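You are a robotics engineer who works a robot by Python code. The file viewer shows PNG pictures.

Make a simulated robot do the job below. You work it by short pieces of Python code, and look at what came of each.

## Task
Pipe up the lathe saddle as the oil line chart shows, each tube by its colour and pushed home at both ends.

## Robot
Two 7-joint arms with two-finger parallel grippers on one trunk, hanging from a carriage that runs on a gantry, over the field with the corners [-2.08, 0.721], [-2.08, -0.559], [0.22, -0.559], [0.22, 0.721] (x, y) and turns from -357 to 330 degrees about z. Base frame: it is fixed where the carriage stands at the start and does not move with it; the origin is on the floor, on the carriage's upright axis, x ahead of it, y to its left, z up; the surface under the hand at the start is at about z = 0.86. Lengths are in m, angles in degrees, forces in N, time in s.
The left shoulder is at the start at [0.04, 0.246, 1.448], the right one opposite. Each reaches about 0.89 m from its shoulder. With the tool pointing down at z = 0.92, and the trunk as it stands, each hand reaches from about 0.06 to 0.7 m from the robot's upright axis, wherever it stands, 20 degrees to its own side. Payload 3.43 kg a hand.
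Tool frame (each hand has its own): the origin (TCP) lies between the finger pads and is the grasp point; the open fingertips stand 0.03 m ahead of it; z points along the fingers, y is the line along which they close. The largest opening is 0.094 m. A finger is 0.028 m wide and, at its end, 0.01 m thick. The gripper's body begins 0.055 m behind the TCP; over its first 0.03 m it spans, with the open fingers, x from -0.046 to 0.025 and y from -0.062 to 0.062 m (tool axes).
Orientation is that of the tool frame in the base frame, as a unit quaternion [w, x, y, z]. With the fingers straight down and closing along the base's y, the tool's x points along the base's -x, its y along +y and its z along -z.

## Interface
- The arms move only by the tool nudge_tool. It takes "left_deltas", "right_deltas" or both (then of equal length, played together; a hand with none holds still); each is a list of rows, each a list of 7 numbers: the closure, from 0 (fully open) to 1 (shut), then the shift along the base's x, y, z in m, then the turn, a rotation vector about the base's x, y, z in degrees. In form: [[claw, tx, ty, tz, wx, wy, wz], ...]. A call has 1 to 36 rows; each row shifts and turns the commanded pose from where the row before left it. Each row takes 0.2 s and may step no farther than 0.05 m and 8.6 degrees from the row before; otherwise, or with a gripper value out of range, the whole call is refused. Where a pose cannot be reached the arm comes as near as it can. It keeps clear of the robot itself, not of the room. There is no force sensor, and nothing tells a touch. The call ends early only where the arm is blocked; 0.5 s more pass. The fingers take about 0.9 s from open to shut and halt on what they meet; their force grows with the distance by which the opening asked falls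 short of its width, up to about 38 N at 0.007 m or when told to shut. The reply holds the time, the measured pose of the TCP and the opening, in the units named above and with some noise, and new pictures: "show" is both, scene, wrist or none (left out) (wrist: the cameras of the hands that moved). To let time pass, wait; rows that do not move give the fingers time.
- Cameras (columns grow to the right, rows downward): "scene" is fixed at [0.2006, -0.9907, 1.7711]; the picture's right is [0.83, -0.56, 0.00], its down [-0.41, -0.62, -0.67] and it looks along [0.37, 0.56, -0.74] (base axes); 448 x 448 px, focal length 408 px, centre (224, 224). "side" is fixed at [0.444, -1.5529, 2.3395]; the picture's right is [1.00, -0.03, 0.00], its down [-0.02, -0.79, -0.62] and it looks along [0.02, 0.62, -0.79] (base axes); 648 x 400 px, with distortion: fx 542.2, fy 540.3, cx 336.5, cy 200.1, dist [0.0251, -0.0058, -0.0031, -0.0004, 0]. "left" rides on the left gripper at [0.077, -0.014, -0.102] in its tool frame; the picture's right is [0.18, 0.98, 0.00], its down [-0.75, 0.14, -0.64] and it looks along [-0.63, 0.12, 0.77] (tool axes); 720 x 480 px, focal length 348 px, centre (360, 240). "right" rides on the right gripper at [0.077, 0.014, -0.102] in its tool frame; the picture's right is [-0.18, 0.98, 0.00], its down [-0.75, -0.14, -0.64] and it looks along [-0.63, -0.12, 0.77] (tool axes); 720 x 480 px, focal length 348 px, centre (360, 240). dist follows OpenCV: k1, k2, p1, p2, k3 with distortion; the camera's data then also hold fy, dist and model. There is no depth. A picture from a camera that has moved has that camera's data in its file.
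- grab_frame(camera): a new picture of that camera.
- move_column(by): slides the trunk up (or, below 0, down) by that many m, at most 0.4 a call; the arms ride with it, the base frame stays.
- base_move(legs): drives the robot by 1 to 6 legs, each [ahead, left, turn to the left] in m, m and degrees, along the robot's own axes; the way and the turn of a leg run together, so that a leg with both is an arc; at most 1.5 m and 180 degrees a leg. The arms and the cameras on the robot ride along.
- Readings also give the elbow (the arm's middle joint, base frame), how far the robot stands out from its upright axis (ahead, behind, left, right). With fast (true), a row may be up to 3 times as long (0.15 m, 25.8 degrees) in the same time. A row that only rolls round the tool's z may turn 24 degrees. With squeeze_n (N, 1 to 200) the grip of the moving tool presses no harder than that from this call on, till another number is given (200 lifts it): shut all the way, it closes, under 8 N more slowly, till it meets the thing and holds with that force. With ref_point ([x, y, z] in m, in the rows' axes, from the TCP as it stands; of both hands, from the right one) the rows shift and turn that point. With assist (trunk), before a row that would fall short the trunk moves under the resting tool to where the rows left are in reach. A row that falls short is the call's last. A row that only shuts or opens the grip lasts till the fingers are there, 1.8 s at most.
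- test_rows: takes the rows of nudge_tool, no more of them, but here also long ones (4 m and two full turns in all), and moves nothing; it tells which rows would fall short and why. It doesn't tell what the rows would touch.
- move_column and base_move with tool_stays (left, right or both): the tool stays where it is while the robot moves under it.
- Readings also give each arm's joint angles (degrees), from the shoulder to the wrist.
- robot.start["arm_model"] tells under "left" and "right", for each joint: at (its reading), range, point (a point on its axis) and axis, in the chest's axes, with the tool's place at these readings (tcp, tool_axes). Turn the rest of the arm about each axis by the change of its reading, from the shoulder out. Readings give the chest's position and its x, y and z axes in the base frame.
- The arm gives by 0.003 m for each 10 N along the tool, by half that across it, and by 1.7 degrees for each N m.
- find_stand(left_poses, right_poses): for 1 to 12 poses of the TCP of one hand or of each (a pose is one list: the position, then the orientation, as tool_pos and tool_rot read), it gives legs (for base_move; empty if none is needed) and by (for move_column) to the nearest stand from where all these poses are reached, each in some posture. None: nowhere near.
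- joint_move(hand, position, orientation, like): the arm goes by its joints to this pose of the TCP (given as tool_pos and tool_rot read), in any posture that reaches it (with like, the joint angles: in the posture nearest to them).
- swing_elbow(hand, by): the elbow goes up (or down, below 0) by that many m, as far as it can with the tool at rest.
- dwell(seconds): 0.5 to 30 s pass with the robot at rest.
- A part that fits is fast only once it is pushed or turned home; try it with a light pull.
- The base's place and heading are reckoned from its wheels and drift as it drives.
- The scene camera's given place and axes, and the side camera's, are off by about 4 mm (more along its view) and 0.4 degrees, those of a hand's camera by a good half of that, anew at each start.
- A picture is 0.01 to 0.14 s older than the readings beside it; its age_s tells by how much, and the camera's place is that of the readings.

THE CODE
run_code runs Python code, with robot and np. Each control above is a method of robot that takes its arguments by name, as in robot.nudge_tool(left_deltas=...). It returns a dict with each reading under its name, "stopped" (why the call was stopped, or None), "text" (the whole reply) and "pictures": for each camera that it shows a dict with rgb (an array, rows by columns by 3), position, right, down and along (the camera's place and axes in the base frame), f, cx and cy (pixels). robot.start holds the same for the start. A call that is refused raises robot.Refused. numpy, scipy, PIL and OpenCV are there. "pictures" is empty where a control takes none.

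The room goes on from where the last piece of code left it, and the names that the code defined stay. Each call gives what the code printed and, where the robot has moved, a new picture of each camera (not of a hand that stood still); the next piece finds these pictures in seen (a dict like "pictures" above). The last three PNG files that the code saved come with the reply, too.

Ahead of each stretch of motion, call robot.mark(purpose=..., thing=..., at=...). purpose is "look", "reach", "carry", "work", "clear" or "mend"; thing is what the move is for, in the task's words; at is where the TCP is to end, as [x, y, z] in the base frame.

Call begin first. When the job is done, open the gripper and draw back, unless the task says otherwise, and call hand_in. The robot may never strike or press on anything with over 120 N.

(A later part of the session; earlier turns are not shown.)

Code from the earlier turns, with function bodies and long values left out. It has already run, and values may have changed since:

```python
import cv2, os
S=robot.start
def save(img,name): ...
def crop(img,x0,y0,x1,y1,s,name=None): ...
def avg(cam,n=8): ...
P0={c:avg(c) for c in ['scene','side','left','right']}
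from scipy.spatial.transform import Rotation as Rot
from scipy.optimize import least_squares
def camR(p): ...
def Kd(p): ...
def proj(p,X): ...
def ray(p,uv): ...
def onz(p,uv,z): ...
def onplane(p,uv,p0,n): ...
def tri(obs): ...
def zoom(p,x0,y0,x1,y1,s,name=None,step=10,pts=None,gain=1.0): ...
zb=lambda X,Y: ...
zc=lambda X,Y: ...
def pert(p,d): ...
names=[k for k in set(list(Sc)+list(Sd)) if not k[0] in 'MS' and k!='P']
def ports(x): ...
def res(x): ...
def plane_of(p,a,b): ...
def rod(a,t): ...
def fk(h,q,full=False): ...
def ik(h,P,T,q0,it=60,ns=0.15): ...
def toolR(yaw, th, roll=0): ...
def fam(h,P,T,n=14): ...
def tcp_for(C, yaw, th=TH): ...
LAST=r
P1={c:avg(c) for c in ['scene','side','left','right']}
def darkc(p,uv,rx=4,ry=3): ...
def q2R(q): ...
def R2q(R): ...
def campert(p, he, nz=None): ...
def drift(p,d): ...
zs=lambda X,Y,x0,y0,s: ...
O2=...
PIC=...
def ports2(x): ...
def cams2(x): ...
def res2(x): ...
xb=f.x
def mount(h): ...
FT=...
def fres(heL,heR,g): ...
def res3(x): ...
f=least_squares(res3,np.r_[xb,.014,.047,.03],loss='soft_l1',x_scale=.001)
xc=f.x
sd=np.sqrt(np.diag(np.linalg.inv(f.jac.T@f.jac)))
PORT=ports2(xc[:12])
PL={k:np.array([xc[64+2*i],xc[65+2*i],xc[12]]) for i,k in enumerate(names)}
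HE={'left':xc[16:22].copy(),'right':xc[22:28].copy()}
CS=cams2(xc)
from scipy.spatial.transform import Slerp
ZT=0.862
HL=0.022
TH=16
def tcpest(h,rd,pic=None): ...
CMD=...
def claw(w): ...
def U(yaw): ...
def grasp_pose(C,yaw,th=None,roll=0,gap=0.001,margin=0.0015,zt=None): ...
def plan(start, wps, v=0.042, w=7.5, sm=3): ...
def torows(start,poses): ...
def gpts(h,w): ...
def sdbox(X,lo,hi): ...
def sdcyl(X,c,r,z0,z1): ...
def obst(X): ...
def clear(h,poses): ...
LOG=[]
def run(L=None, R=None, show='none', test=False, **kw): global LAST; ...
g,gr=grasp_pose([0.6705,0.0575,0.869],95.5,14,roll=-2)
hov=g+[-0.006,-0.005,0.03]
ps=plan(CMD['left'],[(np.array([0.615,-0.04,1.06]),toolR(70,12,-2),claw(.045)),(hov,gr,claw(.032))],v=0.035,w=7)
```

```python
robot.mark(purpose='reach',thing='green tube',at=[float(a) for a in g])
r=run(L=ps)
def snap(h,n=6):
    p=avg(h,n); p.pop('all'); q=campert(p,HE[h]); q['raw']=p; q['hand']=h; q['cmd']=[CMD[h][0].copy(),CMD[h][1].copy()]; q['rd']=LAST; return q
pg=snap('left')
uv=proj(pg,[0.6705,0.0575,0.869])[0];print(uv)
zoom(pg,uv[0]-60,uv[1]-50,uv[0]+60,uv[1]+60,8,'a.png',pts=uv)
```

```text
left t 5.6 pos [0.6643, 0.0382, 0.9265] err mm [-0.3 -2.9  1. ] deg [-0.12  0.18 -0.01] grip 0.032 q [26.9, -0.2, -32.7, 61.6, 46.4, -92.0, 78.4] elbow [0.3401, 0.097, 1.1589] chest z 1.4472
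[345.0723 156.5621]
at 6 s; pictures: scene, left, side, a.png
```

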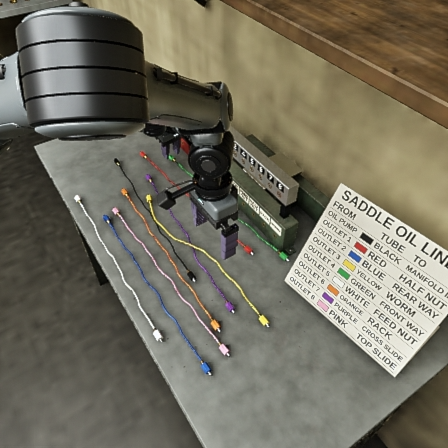

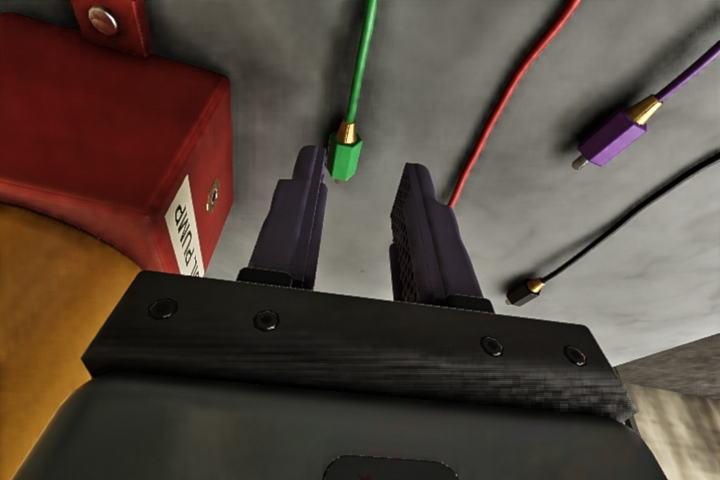

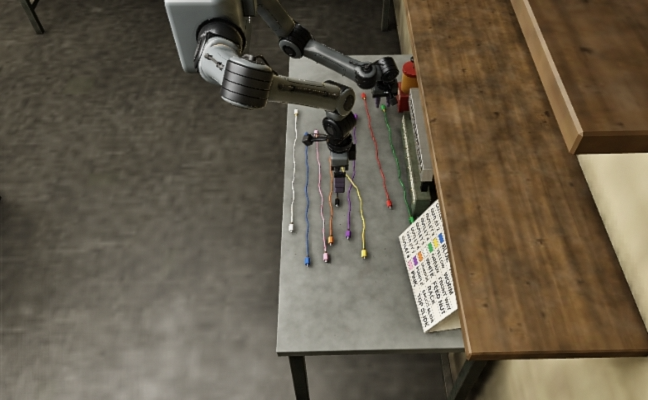

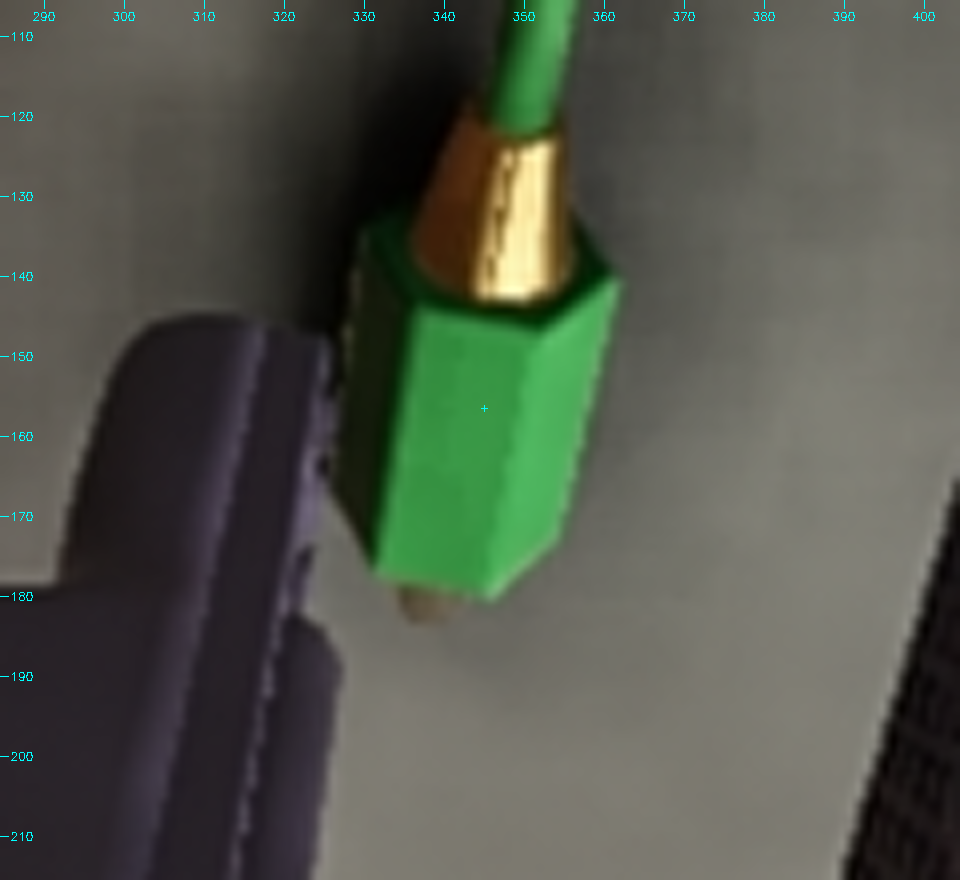

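```python
from scipy.ndimage import map_coordinates
from scipy.optimize import minimize
def fproj(p,X):
    if '_R' not in p or p.get('_id')!=id(p): p['_R']=camR(p);p['_id']=id(p)
    c=(np.atleast_2d(X)-p['position'])@p['_R'].T
    return c[:,:2]/c[:,2:]*p['f']+[p['cx']-.5,p['cy']-.5]
def plugR(yaw,pitch,roll): return Rot.from_euler('ZYX',[yaw,-pitch,roll],degrees=True).as_matrix()
def hexv(C,Rp,rad,ln):
    a=np.radians(np.arange(6)*60.);ring=np.c_[np.zeros(6),np.cos(a)*rad,np.sin(a)*rad]
    return C+np.r_[ring-[ln/2,0,0],ring+[ln/2,0,0]]@Rp.T   # 0..5 rear, 6..11 front; 0=left(+y),1,2=top,3=right
cor={0:(362.2,140),1:(352,146.7),2:(336.8,143.7),3:(329.8,134.5),6:(354.3,173),7:(345.8,180.5),8:(331.2,176.8),9:(325.8,166)}
def rr(x):
    V=hexv(np.array([x[0],x[1],.869]),plugR(x[2],x[3],x[4]),x[5],x[6]);return (fproj(pg,V[list(cor)])-np.array(list(cor.values()))).ravel()
f=least_squares(rr,[.67,.057,95,0,0,.008,.022],x_scale=[.001,.001,1,1,1,.001,.001]);print(f.x*[1,1,1,1,1,1000,1000],f.fun)
print(pg['position'],pg['raw']['position']-CMD['left'][1]@mount('left')['position'],CMD['left'][0],np.array(LAST['chest position'])+fk('left',LAST['left_joint angles'])[0])
def grads(p,sig):
    key='_g%.2f'%sig
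    if key not in p:
        I=np.sqrt(np.clip(p['rgb'],0,255)+6.).astype(np.float32);I=cv2.GaussianBlur(I,(0,0),sig)
        p[key]=(np.gradient(I,axis=1)*(sig+.6),np.gradient(I,axis=0)*(sig+.6))
    return p[key]
def samp(G,uv):
    return cv2.remap(G,uv[:,0].astype(np.float32)[None],uv[:,1].astype(np.float32)[None],cv2.INTER_CUBIC,borderMode=cv2.BORDER_REPLICATE)[0]
def hexedges(p,C,Rp,rad,ln):
    V=hexv(C,Rp,rad,ln);o=p['position'];E=[]
    a=np.radians(np.arange(6)*60.+30);N=np.c_[np.zeros(6),np.cos(a),np.sin(a)]@Rp.T
    vis=[(o-V[i])@N[i]/np.linalg.norm(o-V[i])>0.08 for i in range(6)]
    for i in range(6):
        j=(i+1)%6
        if vis[i]: E+=[(i,j),(i+6,j+6)]
        if vis[i] or vis[i-1]: E.append((i,i+6))
    return E
def occl(p,X):
    # hidden by a finger of the hand that carries the camera?
    if 'hand' not in p: return np.zeros(len(X),bool)
    h=p['hand'];m=campert(mount(h),HE[h]);w=p['rd'][h+'_grip_width']/2+.0005
    Xt=(X-p['position'])@camR(p).T@camR(m)+m['position'];o=m['position']
    t=np.linspace(.02,.6,40)[:,None,None];Q=Xt[None]*(1-t)+o*t
    ay=np.abs(Q[...,1]);th=np.where(Q[...,2]>.012,.011,.018)
    return ((np.abs(Q[...,0])<.0145)&(Q[...,2]<.0305)&(ay>w-np.where(Q[...,2]<.014,.0013,0))&(ay<w+th)).any(0)
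def fitplug(pics,x0,sig0,rad=None,ln=None,search=0.0,free_dims=False,sigs=(2.0,1.1,.6)):
    # x: centre(3), yaw,pitch,roll ; sig0: prior sigmas
    rad=RAD if rad is None else rad; ln=HL if ln is None else ln
    x0=np.array(x0,float);sig0=np.array(sig0,float);sc=np.array([.001,.001,.001,2,2,4,.0005,.0005])
    x=np.r_[x0,rad,ln]
    def setup(x):
        out=[]
        for p in pics:
            Rp=plugR(*x[3:6]);V=hexv(x[:3],Rp,x[6],x[7]);ia=[];ib=[];tt=[]
            for a,b in hexedges(p,x[:3],Rp,x[6],x[7]):
                for t in np.linspace(.12,.88,10 if b-a==6 else 6): ia.append(a);ib.append(b);tt.append(t)
            ia,ib,tt=np.array(ia),np.array(ib),np.array(tt)[:,None]
            k=~occl(p,V[ia]*(1-tt)+V[ib]*tt);out.append((p,ia[k],ib[k],tt[k]))
        return out
    def cost(x,st,sig):
        V=hexv(x[:3],plugR(*x[3:6]),x[6],x[7]);s=0
        for p,ia,ib,tt in st:
            u=fproj(p,V);uv=u[ia]*(1-tt)+u[ib]*tt;d=u[ib]-u[ia];d/=np.linalg.norm(d,axis=1)[:,None]
            gx,gy=grads(p,sig);a=samp(gx,uv);b=samp(gy,uv)
            gn=np.linalg.norm(a*-d[:,1:]+b*d[:,:1],axis=1);gt=np.linalg.norm(a*d[:,:1]+b*d[:,1:],axis=1)
            s+=np.log1p(np.maximum(gn-.5*gt,0)/.5).sum()
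        return -s+0.5*(((x[:6]-x0)/sig0)**2).sum()*1.0
    st=setup(x)
    if search:
        g=np.arange(-search,search+1e-6,.001);c=[]
        for dx in g:
            for dy in g:
                for dw in ((-12,-6,0,6,12) if sig0[3]>3 else (0,)):
                    y=x.copy();y[0]+=dx;y[1]+=dy;y[3]+=dw;c.append((cost(y,st,1.4),tuple(y)))
        x=np.array(min(c)[1]);sigs=(1.4,.9,.6)
    n=8 if free_dims else 6
    for sig in sigs:
        st=setup(x);xb_=x.copy();s_=np.minimum(sc[:n],np.r_[sig0*2,1,1][:n])
        def F(z):
            y=xb_.copy();y[:n]+=z*s_;return cost(y,st,sig)
        f=minimize(F,np.zeros(n),method='Nelder-Mead',options=dict(initial_simplex=np.r_[np.zeros((1,n)),np.eye(n)*.3*sig],xatol=.01,fatol=.003,maxfev=900))
        x=xb_.copy();x[:n]+=f.x*s_
    return x,-f.fun/sum(len(a[1]) for a in st)
def overlay(p,x,name=None,half=45,s=6,extra=None,gain=1.4):
    Rp=plugR(*x[3:6]);V=hexv(x[:3],Rp,x[6],x[7]);u=fproj(p,V);c=fproj(p,x[:3]+Rp[:,0]*.004)[0]
    H,W=p['rgb'].shape[:2];x0=int(np.clip(c[0]-half,0,W-2*half));y0=int(np.clip(c[1]-half,0,H-2*half))
    im=zoom(p,x0,y0,x0+2*half,y0+2*half,s,gain=gain,step=20);T=lambda q:tuple(int(a) for a in np.round((q-[x0,y0]+.5)*s-.5))
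    for a,b in hexedges(p,x[:3],Rp,x[6],x[7]):
        for t in np.linspace(0,1,7 if b-a==6 else 4): cv2.circle(im,T(u[a]*(1-t)+u[b]*t),1,(0,255,255),-1)
    cv2.drawMarker(im,T(fproj(p,x[:3]+Rp[:,0]*(x[7]/2+PIN))[0]),(255,0,255),cv2.MARKER_CROSS,9,1)
    if extra is not None:
        for q in fproj(p,extra): cv2.drawMarker(im,T(q),(255,255,0),cv2.MARKER_TILTED_CROSS,9,1)
    if name: save(im,name)
    return im
RAD=.008;PIN=.010
import time;t0=time.time()
xg,s_=fitplug([pg],[.6705,.0575,.869,95,0,0],[.003,.003,.0001,5,1,3],free_dims=True);print(xg*[1,1,1,1,1,1,1000,1000],s_,time.time()-t0)
xp,s_=fitplug([pg],list(PL['purple'])+[86,0,0],[.003,.003,.0001,5,1,3],free_dims=True,search=.003);print(xp*[1,1,1,1,1,1,1000,1000],s_,PL['purple'])
save(np.hstack([overlay(pg,xg),overlay(pg,xp,half=54,s=5)]),'a.png')
```

```text
[ 0.6719  0.0564 95.5982  1.7698  1.2105  7.7425 20.8785] [-0.4206  0.3373  0.48    0.4585 -0.5159  0.0585  0.4081 -0.8588  0.2039 -0.2211  0.0617 -0.7032 -0.0911  0.0235 -0.1194  0.9076]
[ 0.6849 -0.0593  1.0076] [0.6638 0.0387 0.9265] [0.6646 0.0411 0.9255] [0.6647 0.0383 0.9267]
[ 0.6721  0.0562  0.869  96.5878  0.2026  0.5874  7.9317 21.3186] 1.4864024159469376 0.20466899871826172
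[ 0.5599  0.0065  0.8692 83.0033  0.2427  0.3399  7.8059 21.4074] 1.351997067849507 [0.557  0.0075 0.8691]
at 6 s; pictures: a.png
```

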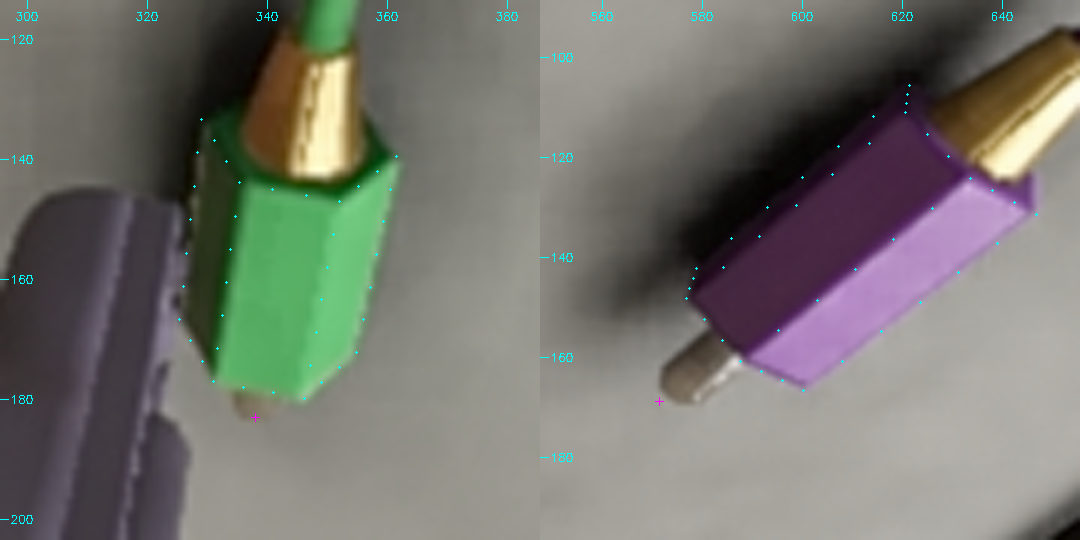

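```python
def handpose(h,rd,raw):
    m=mount(h);Rc=camR(raw).T@camR(m);Rr_=q2R(rd[h+'_tool_rot']);pf,Rf=fk(h,rd[h+'_joint angles'])
    ch=np.array(rd['chest position'],float)
    R=Rot.from_matrix([Rc,Rr_,Rf]).mean(weights=[1,.7,.5]).as_matrix()
    P=(raw['position']-R@m['position']+np.array(rd[h+'_tool_pos'])+.5*(ch+pf))/2.5
    return P,R
def fromhand(h,P,R,rgb):
    m=mount(h);q=dict(m);q['position']=P+R@m['position']
    q['right'],q['down'],q['along']=(R@camR(m).T).T;q['rgb']=rgb;return q
def mk(h,rd,raw):
    P,R=handpose(h,rd,raw);nom=fromhand(h,P,R,raw['rgb']);q=campert(nom,HE[h])
    q.update(nom=nom,hand=h,rd=rd,P=P,R=R,raw={k:v for k,v in raw.items() if k not in('rgb','all')});return q
def snap(h,n=6):
    q=mk(h,LAST,avg(h,n));q['cmd']=[CMD[h][0].copy(),CMD[h][1].copy()];return q
pg=snap('left')
rd1=LOG and None
VIEWS=[]   # dicts: pic(nominal), hand or None, pre(drift), obs{name:(uv,sigma)}
def addview(nom,hand,pre,obs): VIEWS.append(dict(p={k:nom[k] for k in nom if k in('position','right','down','along','f','cx','cy','fy','dist')},h=hand,pre=pre,obs=obs)); return VIEWS[-1]
RAD=.00795;HL=.0217
YAW0={'green':96,'green2':-85,'red':97,'red2':-84,'purple':84,'purple2':-92,'yellow':68,'yellow2':-90,'black':88,'black2':-92,'orange':90,'orange2':-90,'pink':92,'pink2':-85,'blue':90,'blue2':-90,'white':90,'white2':-90}
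tiles=[]
for c in PIC:
    obs={k:(np.array(uv),.2 if (k in PORT and c[-1] in '01') else .6) for k,uv in O2[c].items()}
    if c[-1] in '01':
        q=dict(CS[c])
        for k in list(obs):
            if k in PL and 15<obs[k][0][0]<700 and obs[k][0][1]>12:
                xx,s_=fitplug([q],list(onz(q,obs[k][0],.868))+[YAW0[k],0,0],[.002,.002,.0001,6,.3,1]);uv=fproj(q,xx[:3])[0]
                obs[k]=(uv,.3);print(c,k,(uv-O2[c][k]).round(1),xx[3].round(1),round(s_,2),end=' | ')
    addview(PIC[c],c[:-1] if c[-1] in '01' else None,c[-1]!='1',obs)
obs={}
for k in ['green','purple','black']:
    xx,s_=fitplug([pg],list(PL[k][:2]+[.002,-.001])+[.868,YAW0[k],0,0],[.003,.003,.0001,5,.3,1],search=.003);obs[k]=(fproj(pg,xx[:3])[0],.25);tiles.append(overlay(pg,xx,half=40,s=5));print(k,xx,s_)
c=darkc(pg,fproj(pg,PORT['P'])[0],2,5);print(c,fproj(pg,PORT['P']));obs['P']=(c,.4)
tiles.append(zoom(pg,int(c[0])-20,int(c[1])-20,int(c[0])+20,int(c[1])+20,10,pts=c,gain=1.6));save(np.hstack(tiles),'a.png')
addview(pg['nom'],'left',False,obs)
BA=dict(port=xc[:12].copy(),zp=xc[12],dr=xc[13:16].copy(),he=xc[16:28].copy(),g=xc[-3:].copy(),pts={k:v[:2].copy() for k,v in PL.items()})
def bundle(verbose=True):
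    global PORT,HE,ZP
    nm=sorted({k for v in VIEWS for k in v['obs'] if k not in PORT});nv=len(VIEWS)
    for v in VIEWS:
        v.setdefault('d',np.zeros(6))
        for k in v['obs']:
            if k not in PORT and k not in BA['pts']: BA['pts'][k]=onz(campert(v['p'],HE[v['h']]),v['obs'][k][0],BA['zp'])[:2]
    x0=np.r_[BA['port'],BA['zp'],BA['dr'],BA['he'],BA['g'],np.concatenate([v['d'] for v in VIEWS]),np.concatenate([BA['pts'][k] for k in nm])];o=31+6*nv
    def cam(x,j):
        v=VIEWS[j];d=x[31+6*j:37+6*j]
        q=pert(v['p'],d) if v['h'] is None else campert(v['p'],x[16:22] if v['h']=='left' else x[22:28],d)
        return drift(q,x[13:16]) if v['pre'] else q
    def res(x):
        D=ports2(x[:12])
        for i,k in enumerate(nm): D[k]=np.array([x[o+2*i],x[o+2*i+1],x[12]])
        r=[x[13:16]/[.002,.002,.003],x[16:19]/.0025,x[19:22]/np.radians(.2),x[22:25]/.0025,x[25:28]/np.radians(.2),fres(x[16:22],x[22:28],x[28:31])]
        for j,v in enumerate(VIEWS):
            d=x[31+6*j:37+6*j];fx=v['h'] is None
            r+=[d[:3]/(.004 if fx else .00045),d[3:]/np.radians(.3 if fx else .06)];ks=list(v['obs'])
            e=(proj if fx else fproj)(cam(x,j),np.array([D[k] for k in ks]))-np.array([v['obs'][k][0] for k in ks]);r.append((e/np.array([v['obs'][k][1] for k in ks])[:,None]).ravel())
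        return np.concatenate(r)
    f=least_squares(res,x0,loss='soft_l1',x_scale=.001,max_nfev=12);x=f.x;sd=np.sqrt(np.diag(np.linalg.inv(f.jac.T@f.jac)))
    BA.update(port=x[:12],zp=x[12],dr=x[13:16],he=x[16:28],g=x[28:31])
    for j,v in enumerate(VIEWS): v['d']=x[31+6*j:37+6*j];v['cam']=cam(x,j)
    for i,k in enumerate(nm): BA['pts'][k]=x[o+2*i:o+2*i+2]
    PORT=ports2(x[:12]);HE={'left':x[16:22].copy(),'right':x[22:28].copy()};ZP=x[12]
    if verbose: print('ports',x[:12],'zp %.4f'%x[12],'\nsd mm',(sd[:13]*1000).round(1),'cost %.1f/%d'%(f.cost,len(f.fun)),'\nHE',(x[16:28].reshape(2,6)*[1000,1000,1000,57.3,57.3,57.3]).round(2).tolist(),x[28:31]*1000)
bundle()
q=VIEWS[-1]['cam'];q['rgb']=pg['rgb'];print(VIEWS[-1]['d'])
for k in ['green','purple']: print(fitplug([q],list(BA['pts'][k])+[ZP,YAW0[k],0,0],[.003,.003,.00005,5,.3,1],free_dims=True)[0]*[1,1,1,1,1,1,1000,1000])
```

```text
left0 yellow [-0.7  0.5] 70.6 1.7 | left0 purple [-1.3 -0. ] 85.1 1.34 | left0 red [-2.8  0.3] 96.5 1.43 | left0 green [-1.5  0.2] 94.2 1.55 | left0 black [-2.6  0.4] 91.5 1.4 | right0 yellow [-1.1  0.1] 74.7 1.75 | right0 pink [-4.1  1.4] 95.9 1.96 | right0 white2 [2.8 0.7] -89.5 1.67 | right0 blue2 [3.6 1. ] -88.8 1.37 | right0 pink2 [2.8 0.4] -90.5 1.75 | right0 orange2 [2.3 0.1] -91.3 1.54 | right0 purple2 [1.4 0. ] -92.8 1.33 | right0 black2 [-0.   0.9] -93.4 1.48 | right0 red2 [1.5 0.4] -78.3 1.23 | left1 green2 [4.2 0.6] -84.8 1.46 | left1 green [-2.7  0.1] 96.6 1.44 | right1 pink2 [0.5 1. ] -88.1 1.59 | right1 orange2 [0.6 0.5] -90.6 1.61 | right1 purple2 [0.4 0.3] -91.8 1.37 | right1 yellow2 [0.6 0.5] -91.0 1.75 | right1 black2 [-0.7  0.1] -91.9 1.32 | right1 green2 [-0.3  0.1] -85.3 1.6 | green [ 0.6727  0.0568  0.868  96.5206  0.0305  0.3588  0.008   0.0217] 1.4904489573745405
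purple [ 0.5596  0.0067  0.868  83.413   0.0329  0.2748  0.008   0.0217] 1.348125726266744
black [ 0.506   0.1417  0.868  83.4259 -0.1895 -0.1396  0.008   0.0217] 1.6525363660249035
[213.5692 196.3063] [[214.6641 194.0155]]
ports [ 0.7291 -0.0938  0.8986  0.0023  0.0501  0.7393 -0.1091  1.0422  0.0399  0.7286  0.0811  0.8942] zp 0.8673 
sd mm [0.9 0.7 1.3 1.8 0.1 0.9 0.7 1.2 0.1 1.1 1.2 1.6 1.2] cost 82.8/284 
HE [[-0.13, 0.08, -0.91, 0.16, -0.04, -0.09], [0.46, 1.63, 3.5, 0.05, -0.12, -0.03]] [13.8231 47.873  29.8892]
[-0.0009 -0.      0.0002  0.0001  0.0003  0.0001]
[ 0.6716  0.0576  0.8673 96.5635  0.0019  0.1932  8.0875 21.744 ]
[ 0.5573  0.0071  0.8673 83.0745  0.0483  0.2122  7.9494 21.8174]
at 6 s; pictures: a.png
```

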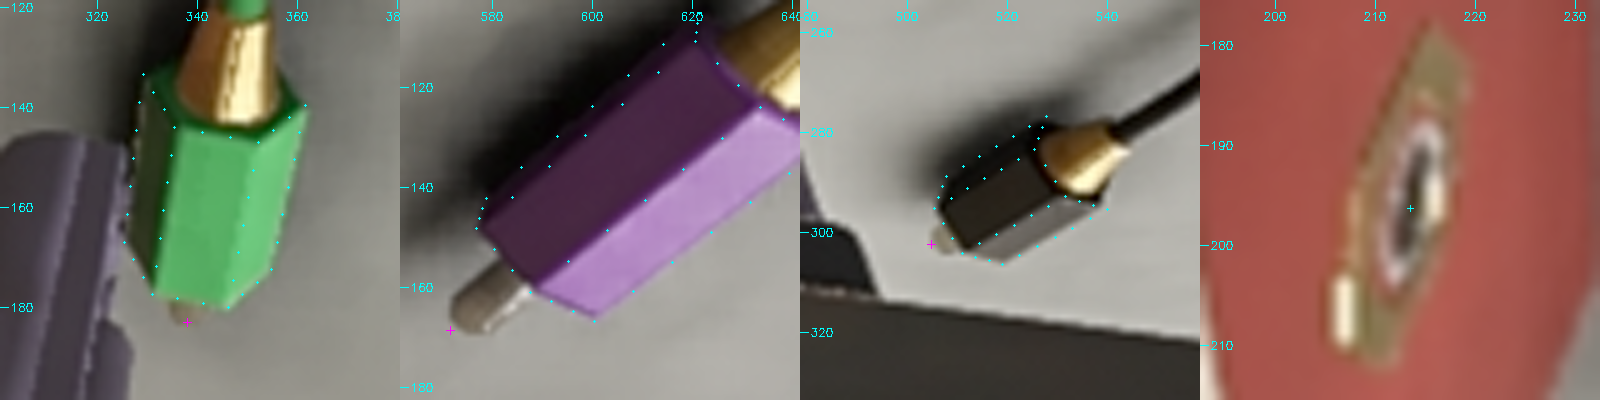

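```python
ZT=0.8603;RAD=.008;HL=.022
def rel(pic,P,R):
    # pose given in the frame of a picture's hand pose -> commanded pose
    return pic['cmd'][0]+(P-pic['P']), R
def remk(p):
    q=campert(p['nom'],HE[p['hand']]);q.update({k:p[k] for k in('nom','hand','rd','P','R','cmd','raw')});return q
pg=remk(pg)
xg,s_=fitplug([pg],[.672,.0576,ZP,96,0,0],[.003,.003,.0002,5,.3,1]);print(xg,s_)
g,gr=grasp_pose(xg[:3],xg[3],14,roll=-1.5,gap=.0018,margin=.0025)
g,gr=rel(pg,g,gr)
ps=plan(CMD['left'],[(g+[0,0,.012],gr,claw(.03)),(g,gr,claw(.03))],v=0.012,sm=2)
print(len(ps),clear('left',ps))
ps+=[(g,gr,claw(.03)),(g,gr,1.0)]
r=run(L=ps)
pg2=snap('left')
xh,s_=fitplug([pg2],xg[:6],[.002,.002,.0005,2,1,20]);print(xh,s_)
def intool(p,x):
    Rp=plugR(*x[3:6]);return p['R'].T@(x[:3]-p['P']),p['R'].T@Rp
c,A=intool(pg2,xh);print(c*1000,A[:,0])
overlay(pg2,xh,'a.png',half=55,s=6);
```

```text
[ 0.6726  0.0576  0.8672 96.6539 -0.0026  0.2173  0.008   0.022 ] 1.4882328748694675
4 {'table': (0.0001, 3), 'saddle': (0.016, 3), 'manif': (0.0316, 1), 'pump': (0.0035, 3)}
left t 7.5 pos [0.6748, 0.0459, 0.8933] err mm [ 1.  -2.1 -0.2] deg [ 0.08 -0.1  -0.23] grip 0.0143 q [28.2, -4.0, -25.7, 52.0, 41.9, -83.5, 79.4] elbow [0.3461, 0.0783, 1.1594] chest z 1.4472
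[  0.6717   0.0573   0.8672 100.3676  -0.1272  -0.7814   0.008    0.022 ] 1.0775029719006832
[-3.74    2.7611 27.975 ] [-0.9674  0.068   0.2439]
at 8 s; pictures: scene, left, side, a.png
```

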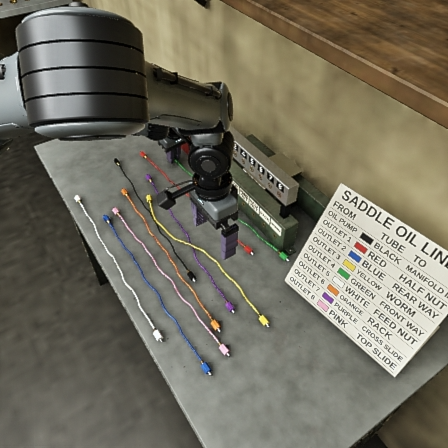

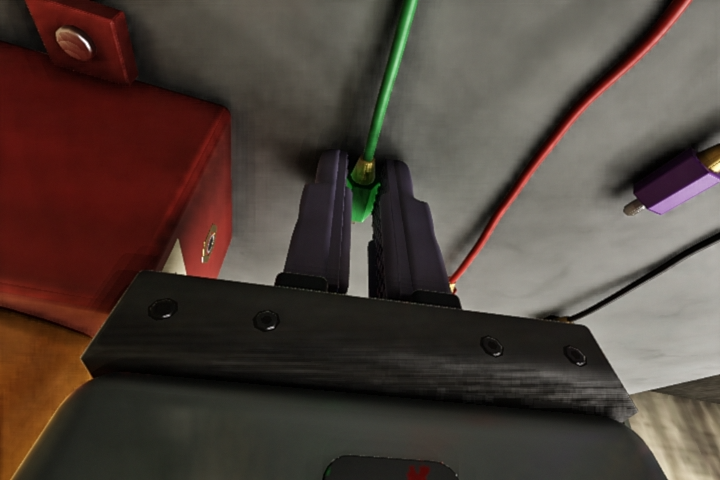

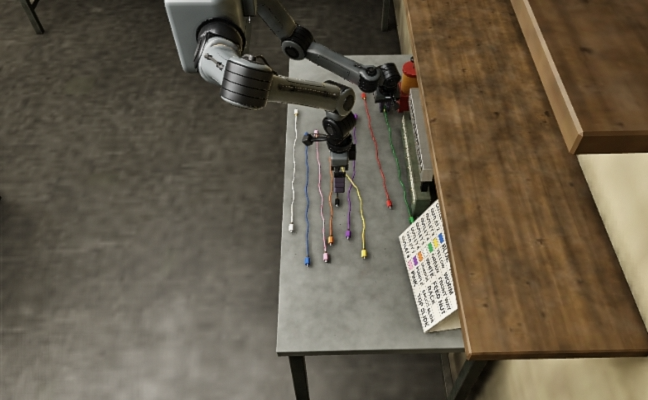

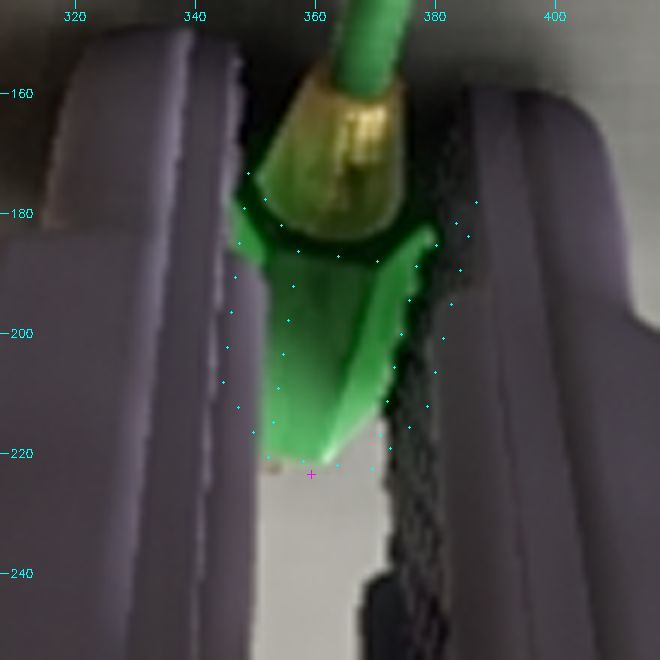

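```python
def occl(p,X):
    if 'hand' not in p: return np.zeros(len(X),bool)
    h=p['hand'];m=MC[h];w=p['rd'][h+'_grip_width']/2+.0006
    Xt=(X-p['position'])@camR(p).T@camR(m)+m['position'];o=m['position']
    t=np.linspace(.03,.7,60)[:,None,None];Q=Xt[None]*(1-t)+o*t
    ay=np.abs(Q[...,1]);th=np.where(Q[...,2]>.012,.011,.018)
    return (((np.abs(Q[...,0])<.0147)&(Q[...,2]<.0305)&(ay>w-np.where(Q[...,2]<.014,.0026,0.0003))&(ay<w+th))|((Q[...,2]<-.047)&(Q[...,0]<.025)&(ay<.058))).any(0)
MC={h:campert(mount(h),HE[h]) for h in HE}
def fithand(p,x0,sig=(.0015,.0004,.0003,.5,.4,3),rolls=(0,)):
    # fit in a frame fixed to the hand: x along the nominal plug axis, y lateral, z up (as at the grasp)
    return fitplug([p],x0,sig)
def local(p,th):
    # the same picture in a hand-fixed frame: origin TCP, pin along +x when the hand is tilted th
    h=p['hand'];q=campert(fromhand(h,np.zeros(3),toolR(0,th),p['rgb']),HE[h]);q['hand']=h;q['rd']=p['rd'];return q
def to_local(p,x,th):
    Rl=toolR(0,th)@p['R'].T;A=Rl@plugR(*x[3:6]);e=Rot.from_matrix(A).as_euler('ZYX',degrees=True)
    return np.r_[Rl@(x[:3]-p['P']),e[0],-e[1],e[2]]
def inhand(p,th,x0,sig=(.002,.0003,.0002,.4,.3,4),rolls=(0,)):
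    q=local(p,th);best=None
    for ro in rolls:
        for dx in (-.002,0,.002):
            y=np.array(x0[:6],float);y[0]+=dx;y[5]+=ro;xx,s_=fitplug([q],y,sig,sigs=(1.1,.6))
            if best is None or s_>best[1]: best=(xx,s_)
    return best[0],best[1],q
x0=to_local(pg2,xg,14);print(x0);x0[1]=0;x0[3]=0
xl,s_,q=inhand(pg2,14,x0);print(xl,s_)
print('margin mm',1000*(xl[0]+HL/2-(0.03*np.sin(np.radians(14))+.014*np.cos(np.radians(14)))))
overlay(q,xl,'a.png',half=45,s=7,gain=1.8);
HOLD={'left':(14,xl)}
```

```text
[ 0.0106  0.0019 -0.0262  0.1842 -0.134   1.86  ]
[ 0.0108 -0.0001 -0.0263  0.1118 -0.263   2.1324  0.008   0.022 ] 1.5113999003992187
margin mm 0.9416648221285475
at 8 s; pictures: a.png
```

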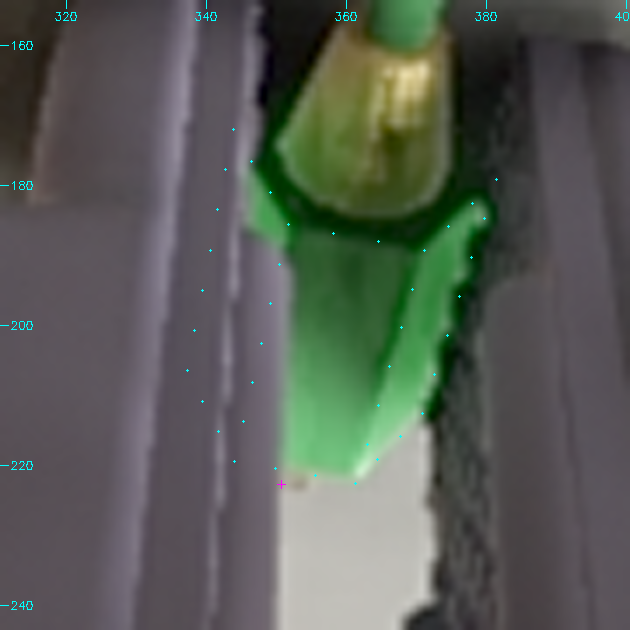

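```python
P,R,_=CMD['left']
tgt=np.array([0.47,0.245,1.045])
ps=plan(CMD['left'],[(P+[-.025,-.003,.05],R,1,.03),(np.array([.565,.085,1.02]),toolR(106,24),1),(tgt,toolR(112,30),1)],v=0.03)
t=run(L=ps,test=True)
if t['text'].startswith('every row'):
    robot.mark(purpose='carry',thing='green tube',at=tgt.tolist())
    r=run(L=ps)
    ps_=avg('side',6);zoom(ps_,330,60,450,240,5,'a.png',gain=1.3)
```

```text
left 15 rows; clearance {'table': (0.0072, 0), 'saddle': (0.0229, 0), 'manif': (0.0372, 1), 'pump': (0.0102, 0)}
left hand would fall short: row 7, 8, 9, 10, 11, 12, 13, 14 (row 7: joint 6 at its end (1 is at the shoulder); short by 0.021 m and 2.0 degrees; another posture of the arm reaches the last pose; with assist the robot looks for a place from which the rows are in reach)
at 8 s; pictures: scene, side
```

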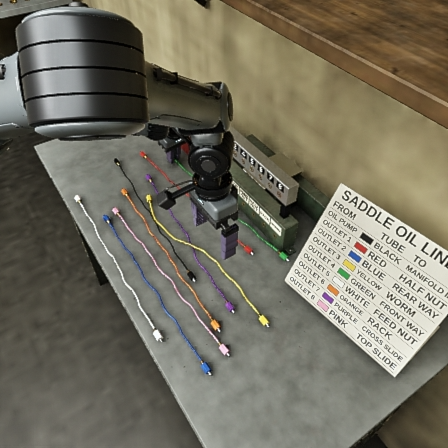

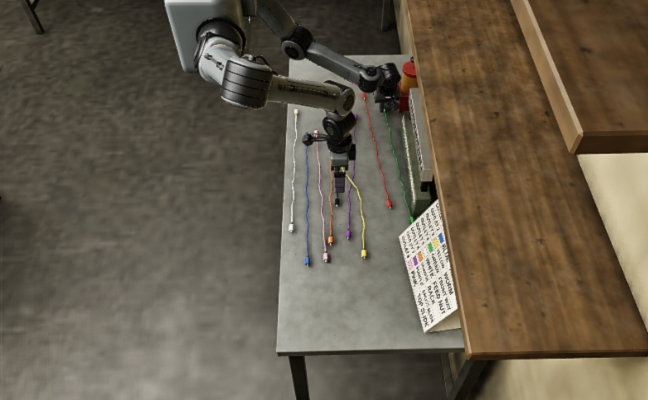

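```python
P,R,_=CMD['left']
tgt=np.array([0.475,0.245,1.035])
ps=plan(CMD['left'],[(P+[-.025,-.003,.05],toolR(96,15,-6),1,.03),(np.array([.565,.085,1.01]),toolR(100,20,-20),1),(tgt,toolR(102,22,-28),1)],v=0.03)
t=run(L=ps,test=True)
if t['text'].startswith('every row'):
    robot.mark(purpose='carry',thing='green tube',at=tgt.tolist())
    r=run(L=ps)
    ps_=avg('side',6);zoom(ps_,330,60,450,240,5,'a.png',gain=1.3)
```

```text
left 14 rows; clearance {'table': (0.0074, 0), 'saddle': (0.0241, 0), 'manif': (0.0383, 0), 'pump': (0.0111, 0)}
every row is in reach
left t 10.7 pos [0.4741, 0.244, 1.0348] err mm [-0.9 -1.  -0.2] deg [0.22 0.11 0.27] grip 0.0143 q [12.5, 61.6, -66.7, 126.1, 69.3, -94.3, 108.4] elbow [0.216, 0.402, 1.2645] chest z 1.4472
at 11 s; pictures: scene, left, side, a.png
```

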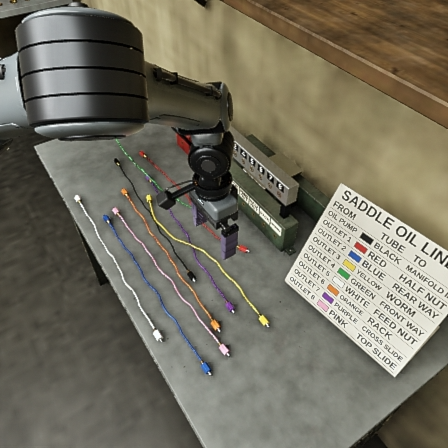

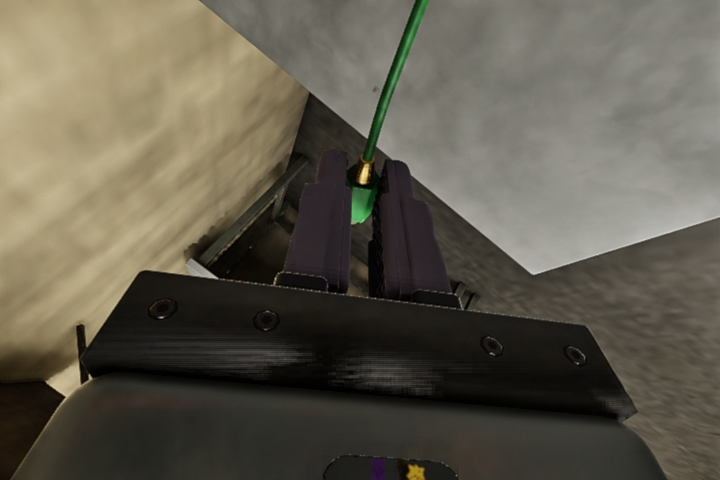

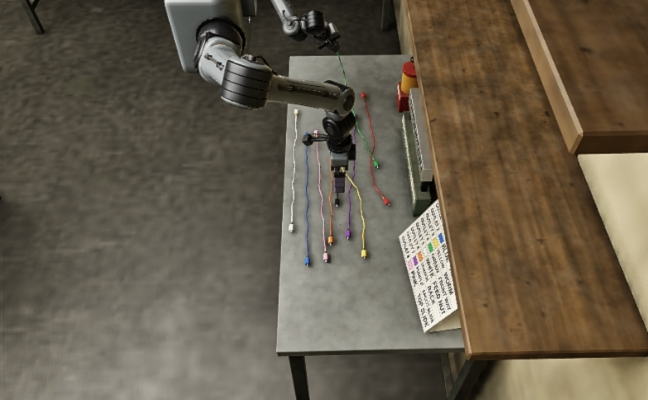

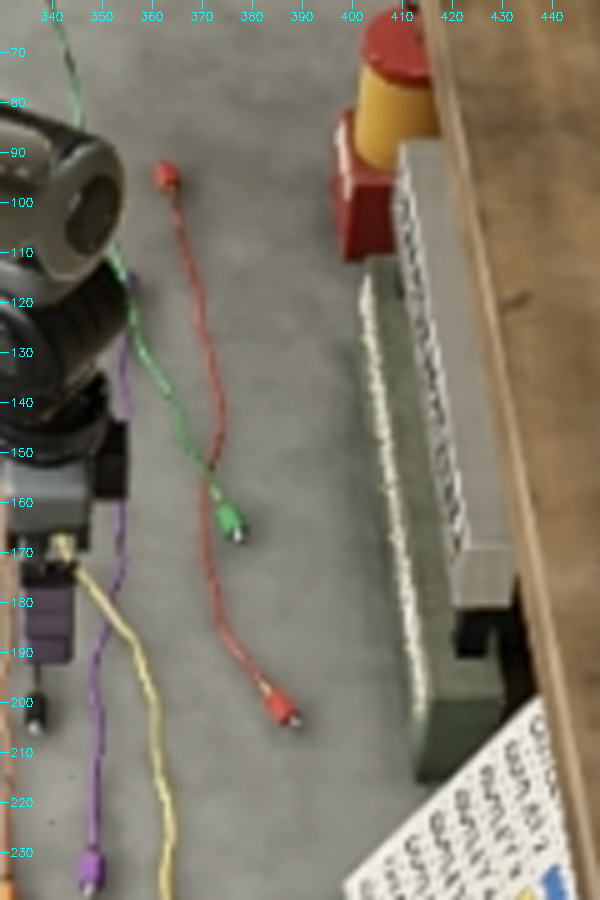

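```python
SIDE=VIEWS[1]['cam'];SCENE=VIEWS[0]['cam']
def fixed(cam,n=6):
    q=dict(SIDE if cam=='side' else SCENE);q['rgb']=avg(cam,n)['rgb'];return q
for nm,uv in [('g2',(375.6,163.3)),('g2tip',(377.5,167.5)),('g2cone',(373.3,158.8)),('red',(370.8,163)),('red',(370.8,170)),('red2',(385.3,200.3)),('red2tip',(389,204.3)),('red2cone',(382,196.7))]: print(nm,onz(SIDE,uv,ZP if nm!='red' else ZT+.002))
CH=np.array(LAST['chest position'])
qa=np.array(LAST['right_joint angles'])
for P,yaw,th,roll in [([.45,-.40,1.10],-60,16,-10),([.50,-.36,1.08],-60,16,-15),([.42,-.42,1.12],-45,25,0),([.52,-.33,1.06],-55,16,-10),([.50,-.40,1.10],-40,30,-10)]:
    q,e,m=ik('right',np.array(P)-CH,toolR(yaw,th,roll),[21,10,-30,83,33,-95,50],100)
    path=[fk('right',qa+(q-qa)*t,True) for t in np.linspace(0,1,21)]
    X=np.array([a[0]+CH for a in path]);print(P,q.round(),round(e,4),'tcp range',X.min(0).round(2),X.max(0).round(2),clear('right',[(a[0]+CH,a[1],0) for a in path]))
```

```text
g2 [ 0.6225 -0.2391  0.8673]
g2tip [ 0.628  -0.2596  0.8673]
g2cone [ 0.6157 -0.2168  0.8673]
red [ 0.6057 -0.2328  0.8623]
red [ 0.6035 -0.2667  0.8623]
red2 [ 0.6439 -0.4108  0.8673]
red2tip [ 0.6551 -0.4285  0.8673]
red2cone [ 0.6338 -0.3947  0.8673]
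[0.45, -0.4, 1.1] [  -4.   24.  -19.  134.    6. -115.   75.] 0.0752 tcp range [ 0.48 -0.53  1.11] [ 0.58 -0.39  1.17] {}
[0.5, -0.36, 1.08] [   7.   18.  -26.  120.    3. -115.   79.] 0.089 tcp range [ 0.48 -0.55  1.07] [ 0.61 -0.34  1.17] {}
[0.42, -0.42, 1.12] [  -5.   58.  -41.  144.   36. -109.   68.] 0.0312 tcp range [ 0.42 -0.53  1.1 ] [ 0.56 -0.44  1.17] {}
[0.52, -0.33, 1.06] [   8.   18.  -31.  116.    5. -115.   78.] 0.0399 tcp range [ 0.48 -0.56  1.05] [ 0.6  -0.32  1.17] {}
[0.5, -0.4, 1.1] [   9.   43.  -42.  132.   15. -115.   68.] 0.0 tcp range [ 0.48 -0.54  1.1 ] [ 0.58 -0.4   1.17] {}
at 11 s; pictures: none, as the robot has not moved
```

```python
for P,yaw,th,roll in [([.53,-.32,1.04],-62,18,12),([.55,-.30,1.02],-65,18,10)]:
    q,e,m=ik('right',np.array(P)-CH,toolR(yaw,th,roll),[21,10,-30,83,33,-95,50],100)
    path=[fk('right',qa+(q-qa)*t,True) for t in np.linspace(0,1,21)]
    X=np.array([a[0]+CH for a in path]);print(P,q.round(),round(e,4),'tcp range',X.min(0).round(2),X.max(0).round(2),clear('right',[(a[0]+CH,a[1],0) for a in path]))
    print([ (a[2][3]+CH).round(2).tolist() for a in path[::5]], [a[1][:,2].round(2).tolist() for a in path[::5]])
g,gr=grasp_pose([.6225,-.239,ZP],-74);print(ik('right',g-CH,gr,q,100))
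```

```text
[0.53, -0.32, 1.04] [   6.   30.  -43.  121.   29. -100.   82.] 0.0 tcp range [ 0.48 -0.53  1.04] [ 0.6  -0.32  1.17] {}
[[0.28, -0.66, 1.6], [0.21, -0.71, 1.49], [0.17, -0.7, 1.35], [0.18, -0.64, 1.23], [0.22, -0.53, 1.15]] [[0.0, 0.0, -1.0], [0.53, 0.1, -0.84], [0.77, -0.1, -0.64], [0.65, -0.31, -0.7], [0.32, -0.18, -0.93]]
[0.55, -0.3, 1.02] [  11.   26.  -46.  114.   28. -101.   86.] 0.0 tcp range [ 0.48 -0.55  1.02] [ 0.61 -0.3   1.17] {}
[[0.28, -0.66, 1.6], [0.21, -0.71, 1.48], [0.18, -0.7, 1.34], [0.19, -0.63, 1.22], [0.24, -0.5, 1.14]] [[0.0, 0.0, -1.0], [0.54, 0.08, -0.84], [0.75, -0.15, -0.64], [0.61, -0.34, -0.72], [0.28, -0.21, -0.94]]
(array([ 21.1392,   0.1784, -42.5886,  67.0316,  30.6578, -89.2863,  83.1108]), np.float64(4.587974179571211e-16), np.float64(23.17839647285542))
at 11 s; pictures: none, as the robot has not moved
```

```python
Pj=np.array([.545,-.305,1.025]);Rj=toolR(-65,18,10)
robot.mark(purpose='reach',thing='green tube',at=[0.62,-0.23,0.894])
r=robot.joint_move(hand='right',position=Pj.tolist(),orientation=[float(a) for a in R2q(Rj)],like=[11,26,-46,114,28,-101,86]);LAST=r
print(r['text'])
CMD['right']=[Pj.copy(),Rj.copy(),0.0]
pr=snap('right');print(pr['P'],Rot.from_matrix(pr['R']@Rj.T).as_rotvec(degrees=True))
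```

```text
t: 15.0
left_tool_pos: [0.4745, 0.2436, 1.0352]
left_tool_rot: [-0.302, 0.769, -0.563, 0.004]
left_grip_width: 0.0143
left_joint angles: [12.5, 61.5, -66.7, 126.0, 69.5, -94.3, 108.2]
left_elbow: [0.2167, 0.3982, 1.2674]
right_tool_pos: [0.5459, -0.3052, 1.0246]
right_tool_rot: [0.177, 0.539, 0.823, -0.013]
right_grip_width: 0.0939
right_joint angles: [10.1, 26.5, -45.3, 115.1, 27.3, -101.9, 86.0]
right_elbow: [0.2394, -0.5076, 1.1433]
trunk travel left (down, up): [-0.601, 0.18]
robot x, y, heading: [0.1232, -0.1306, 0.1]
stands out: [0.487, 0.094, 0.605, 0.456]
chest position: [0.1229, -0.1302, 1.4476]
chest axes: [[1.0, -0.0001, 0.0], [0.0001, 1.0, -0.0001], [0.0, 0.0001, 1.0]]
[ 0.5457 -0.305   1.0248] [-0.1138  0.2265  0.0164]
at 15 s; pictures: scene, right, side
```

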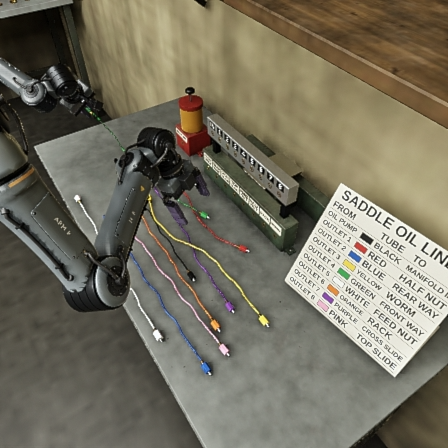

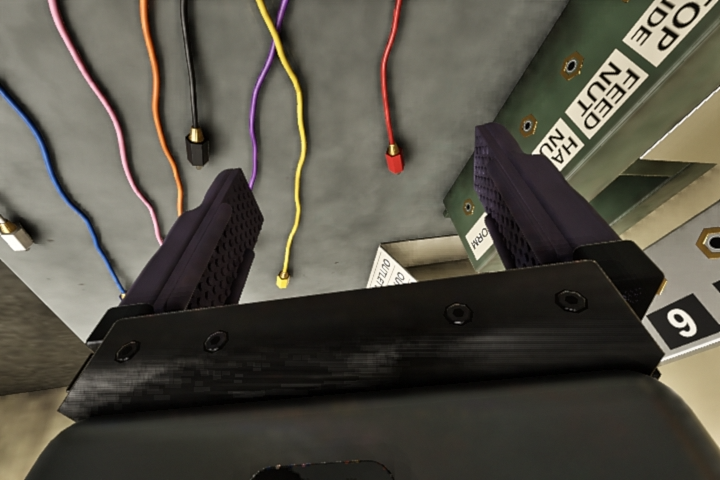

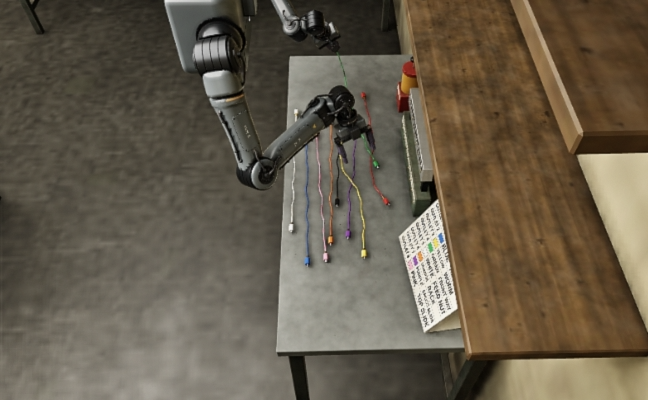

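```python
def rect(p,C,half=.012,res=.0002):
    g=np.arange(-half,half+1e-9,res);Y,Z=np.meshgrid(-g,-g)
    X=np.c_[np.full(Y.size,C[0]),C[1]+Y.ravel(),C[2]+Z.ravel()];uv=fproj(p,X).reshape(len(g),len(g),2).astype(np.float32)
    return cv2.remap(p['rgb'].astype(np.float32),uv[...,0],uv[...,1],cv2.INTER_CUBIC),Y,Z
def findport(p,k,srch=.003):
    C=PORT[k];c=(C-p['position'])@camR(p)[2]
    if c<.03: return None
    ring=C+np.array([[0,np.cos(a),np.sin(a)] for a in np.arange(8)*np.pi/4])*.0055
    uv=fproj(p,ring)
    if uv.min()<3 or uv[:,0].max()>716 or uv[:,1].max()>476 or occl(p,ring).any(): return None
    im,Y,Z=rect(p,C);g=im.mean(2);r=np.hypot(Y,Z)
    kk=slice(35,86);t=np.where(r[kk,kk]<.0024,-1.,0);t=t/-t.sum();t2=((r[kk,kk]>.0032)&(r[kk,kk]<.0046))*1.;t=t+t2/t2.sum()
    sc=cv2.filter2D(np.log(g.clip(0)+12),-1,t.astype(np.float32));sc[r>srch]=-9;iy,ix=np.unravel_index(sc.argmax(),sc.shape);y,z=Y[iy,ix],Z[iy,ix]
    for it in range(3):
        rr=np.hypot(Y-y,Z-z);lo=np.median(g[rr<.0012]);rg=g[(rr>.0034)&(rr<.0043)];hi=np.percentile(rg,30)
        w=np.clip((hi-g)/(hi-lo+1e-6)-.25,0,.5)*(rr<.0037)
        if w.sum()<1: return None
        y=(w*Y).sum()/w.sum();z=(w*Z).sum()/w.sum()
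    area=(w*2).sum()*.0002**2;rad=np.sqrt(area/np.pi)
    ok=sc.max()>.35 and .0017<rad<.0033 and np.percentile(rg,5)>lo+.3*(hi-lo)
    return dict(uv=fproj(p,C+[0,y,z])[0],dy=y,dz=z,rad=rad,score=float(sc.max()),ok=ok,im=im)
USED=set()
def portobs(p,show=None,skip=()):
    obs={};tiles=[]
    for k in PORT:
        if k in USED or k in skip: continue
        f=findport(p,k)
        if f is None: continue
        print('%s(%.1f,%.1f r%.1f s%.1f%s)'%(k,f['dy']*1e3,f['dz']*1e3,f['rad']*1e3,f['score'],'' if f['ok'] else ' BAD'),end=' ')
        if f['ok']: obs[k]=(f['uv'],.25)
        t=(255*(f['im'].clip(0,255)/255)**.7).astype(np.uint8).copy();cv2.drawMarker(t,(int(round(60-f['dy']/.0002)),int(round(60-f['dz']/.0002))),(0,255,255),cv2.MARKER_CROSS,7,1);cv2.putText(t,k,(2,12),0,.4,(0,255,255));tiles.append(t)
    print()
    if show and tiles: save(np.hstack(tiles),show)
    return obs
obs=portobs(pr,'a.png');tiles=[]
for k,c0,yw in [('black2',BA['pts']['black2'],-92),('yellow2',BA['pts']['yellow2'],-90),('red2b',[.6439,-.4108],-60)]:
    xx,s_=fitplug([pr],list(c0)+[ZP,yw,0,0],[.004,.004,.0001,6,.3,1],search=.005);print(k,xx,s_,c0);tiles.append(overlay(pr,xx,half=30,s=5));obs[k]=(fproj(pr,xx[:3])[0],.4)
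save(np.hstack(tiles),'b.png');obsR0=obs
```

```text
S4(1.7,0.8 r2.6 s1.9) S5(1.8,0.7 r2.4 s1.6) S7(2.1,0.8 r2.2 s1.3) 
black2 [  0.477   -0.4093   0.8672 -96.6079   0.0181   1.1981   0.008    0.022 ] 1.5973753280757503 [ 0.4756 -0.4123]
yellow2 [  0.558   -0.6232   0.8672 -90.8529  -0.0204   0.0285   0.008    0.022 ] 1.4519003813313176 [ 0.5563 -0.6254]
red2b [  0.6457  -0.4109   0.8673 -62.4806  -0.0293  -0.3215   0.008    0.022 ] 1.4410369311076552 [0.6439, -0.4108]
at 15 s; pictures: a.png, b.png
```

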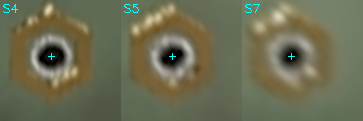

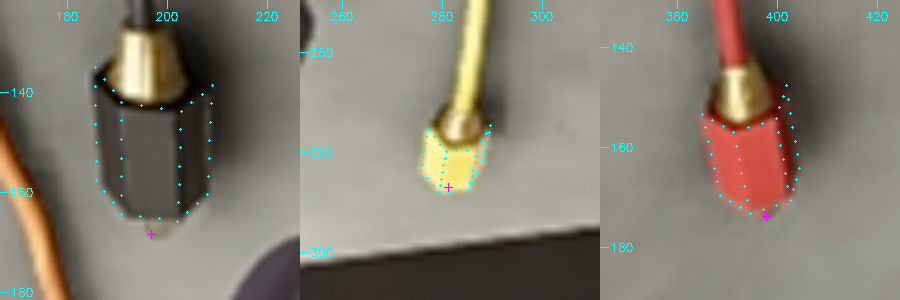

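```python
addview(pr['nom'],'right',False,obsR0);bundle();MC={h:campert(mount(h),HE[h]) for h in HE};print(VIEWS[-1]['d'])
g,gr=grasp_pose([.6235,-.239,ZP],-74,margin=.003)
hov=g+[0,0,0.028]-U(-74)*.003
ps=plan(CMD['right'],[(hov+[-.012,-.008,.03],gr,claw(.035)),(hov,gr,claw(.028),.02)],v=0.03)
t=run(R=ps,test=True)
if t['text'].startswith('every row'):
    r=run(R=ps);ph=snap('right')
    xg2,s_=fitplug([ph],[.6235,-.239,ZP,-74,0,0],[.006,.006,.0001,8,.3,1],search=.007);print(xg2,s_)
    overlay(ph,xg2,'a.png',half=70,s=5)
```

```text
ports [ 0.7298 -0.0935  0.8985  0.0017  0.05    0.7399 -0.1089  1.0419  0.0399  0.7293  0.0813  0.894 ] zp 0.8660 
sd mm [0.5 0.5 0.9 1.4 0.1 0.5 0.5 0.8 0.1 0.6 0.9 1.1 0.9] cost 43.9/302 
HE [[-0.18, -0.36, -0.45, 0.05, -0.03, -0.07], [0.67, 1.74, 4.13, 0.11, -0.17, -0.02]] [13.7547 47.7177 29.897 ]
[-0.0002 -0.0004  0.0003 -0.0006  0.0004 -0.0002]
right 8 rows; clearance {'table': (0.029, 7)}
every row is in reach
right t 17.0 pos [0.619, -0.2227, 0.9229] err mm [0.1 0.2 0.9] deg [-0.27  0.09  0.08] grip 0.0285 q [21.8, 2.5, -43.8, 72.8, 25.5, -94.7, 88.5] elbow [0.3063, -0.37, 1.1447] chest z 1.4475
[  0.6233  -0.2398   0.866  -73.2339   0.0308  -0.1112   0.008    0.022 ] 1.5490942901254101
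at 17 s; pictures: scene, right, side, a.png
```

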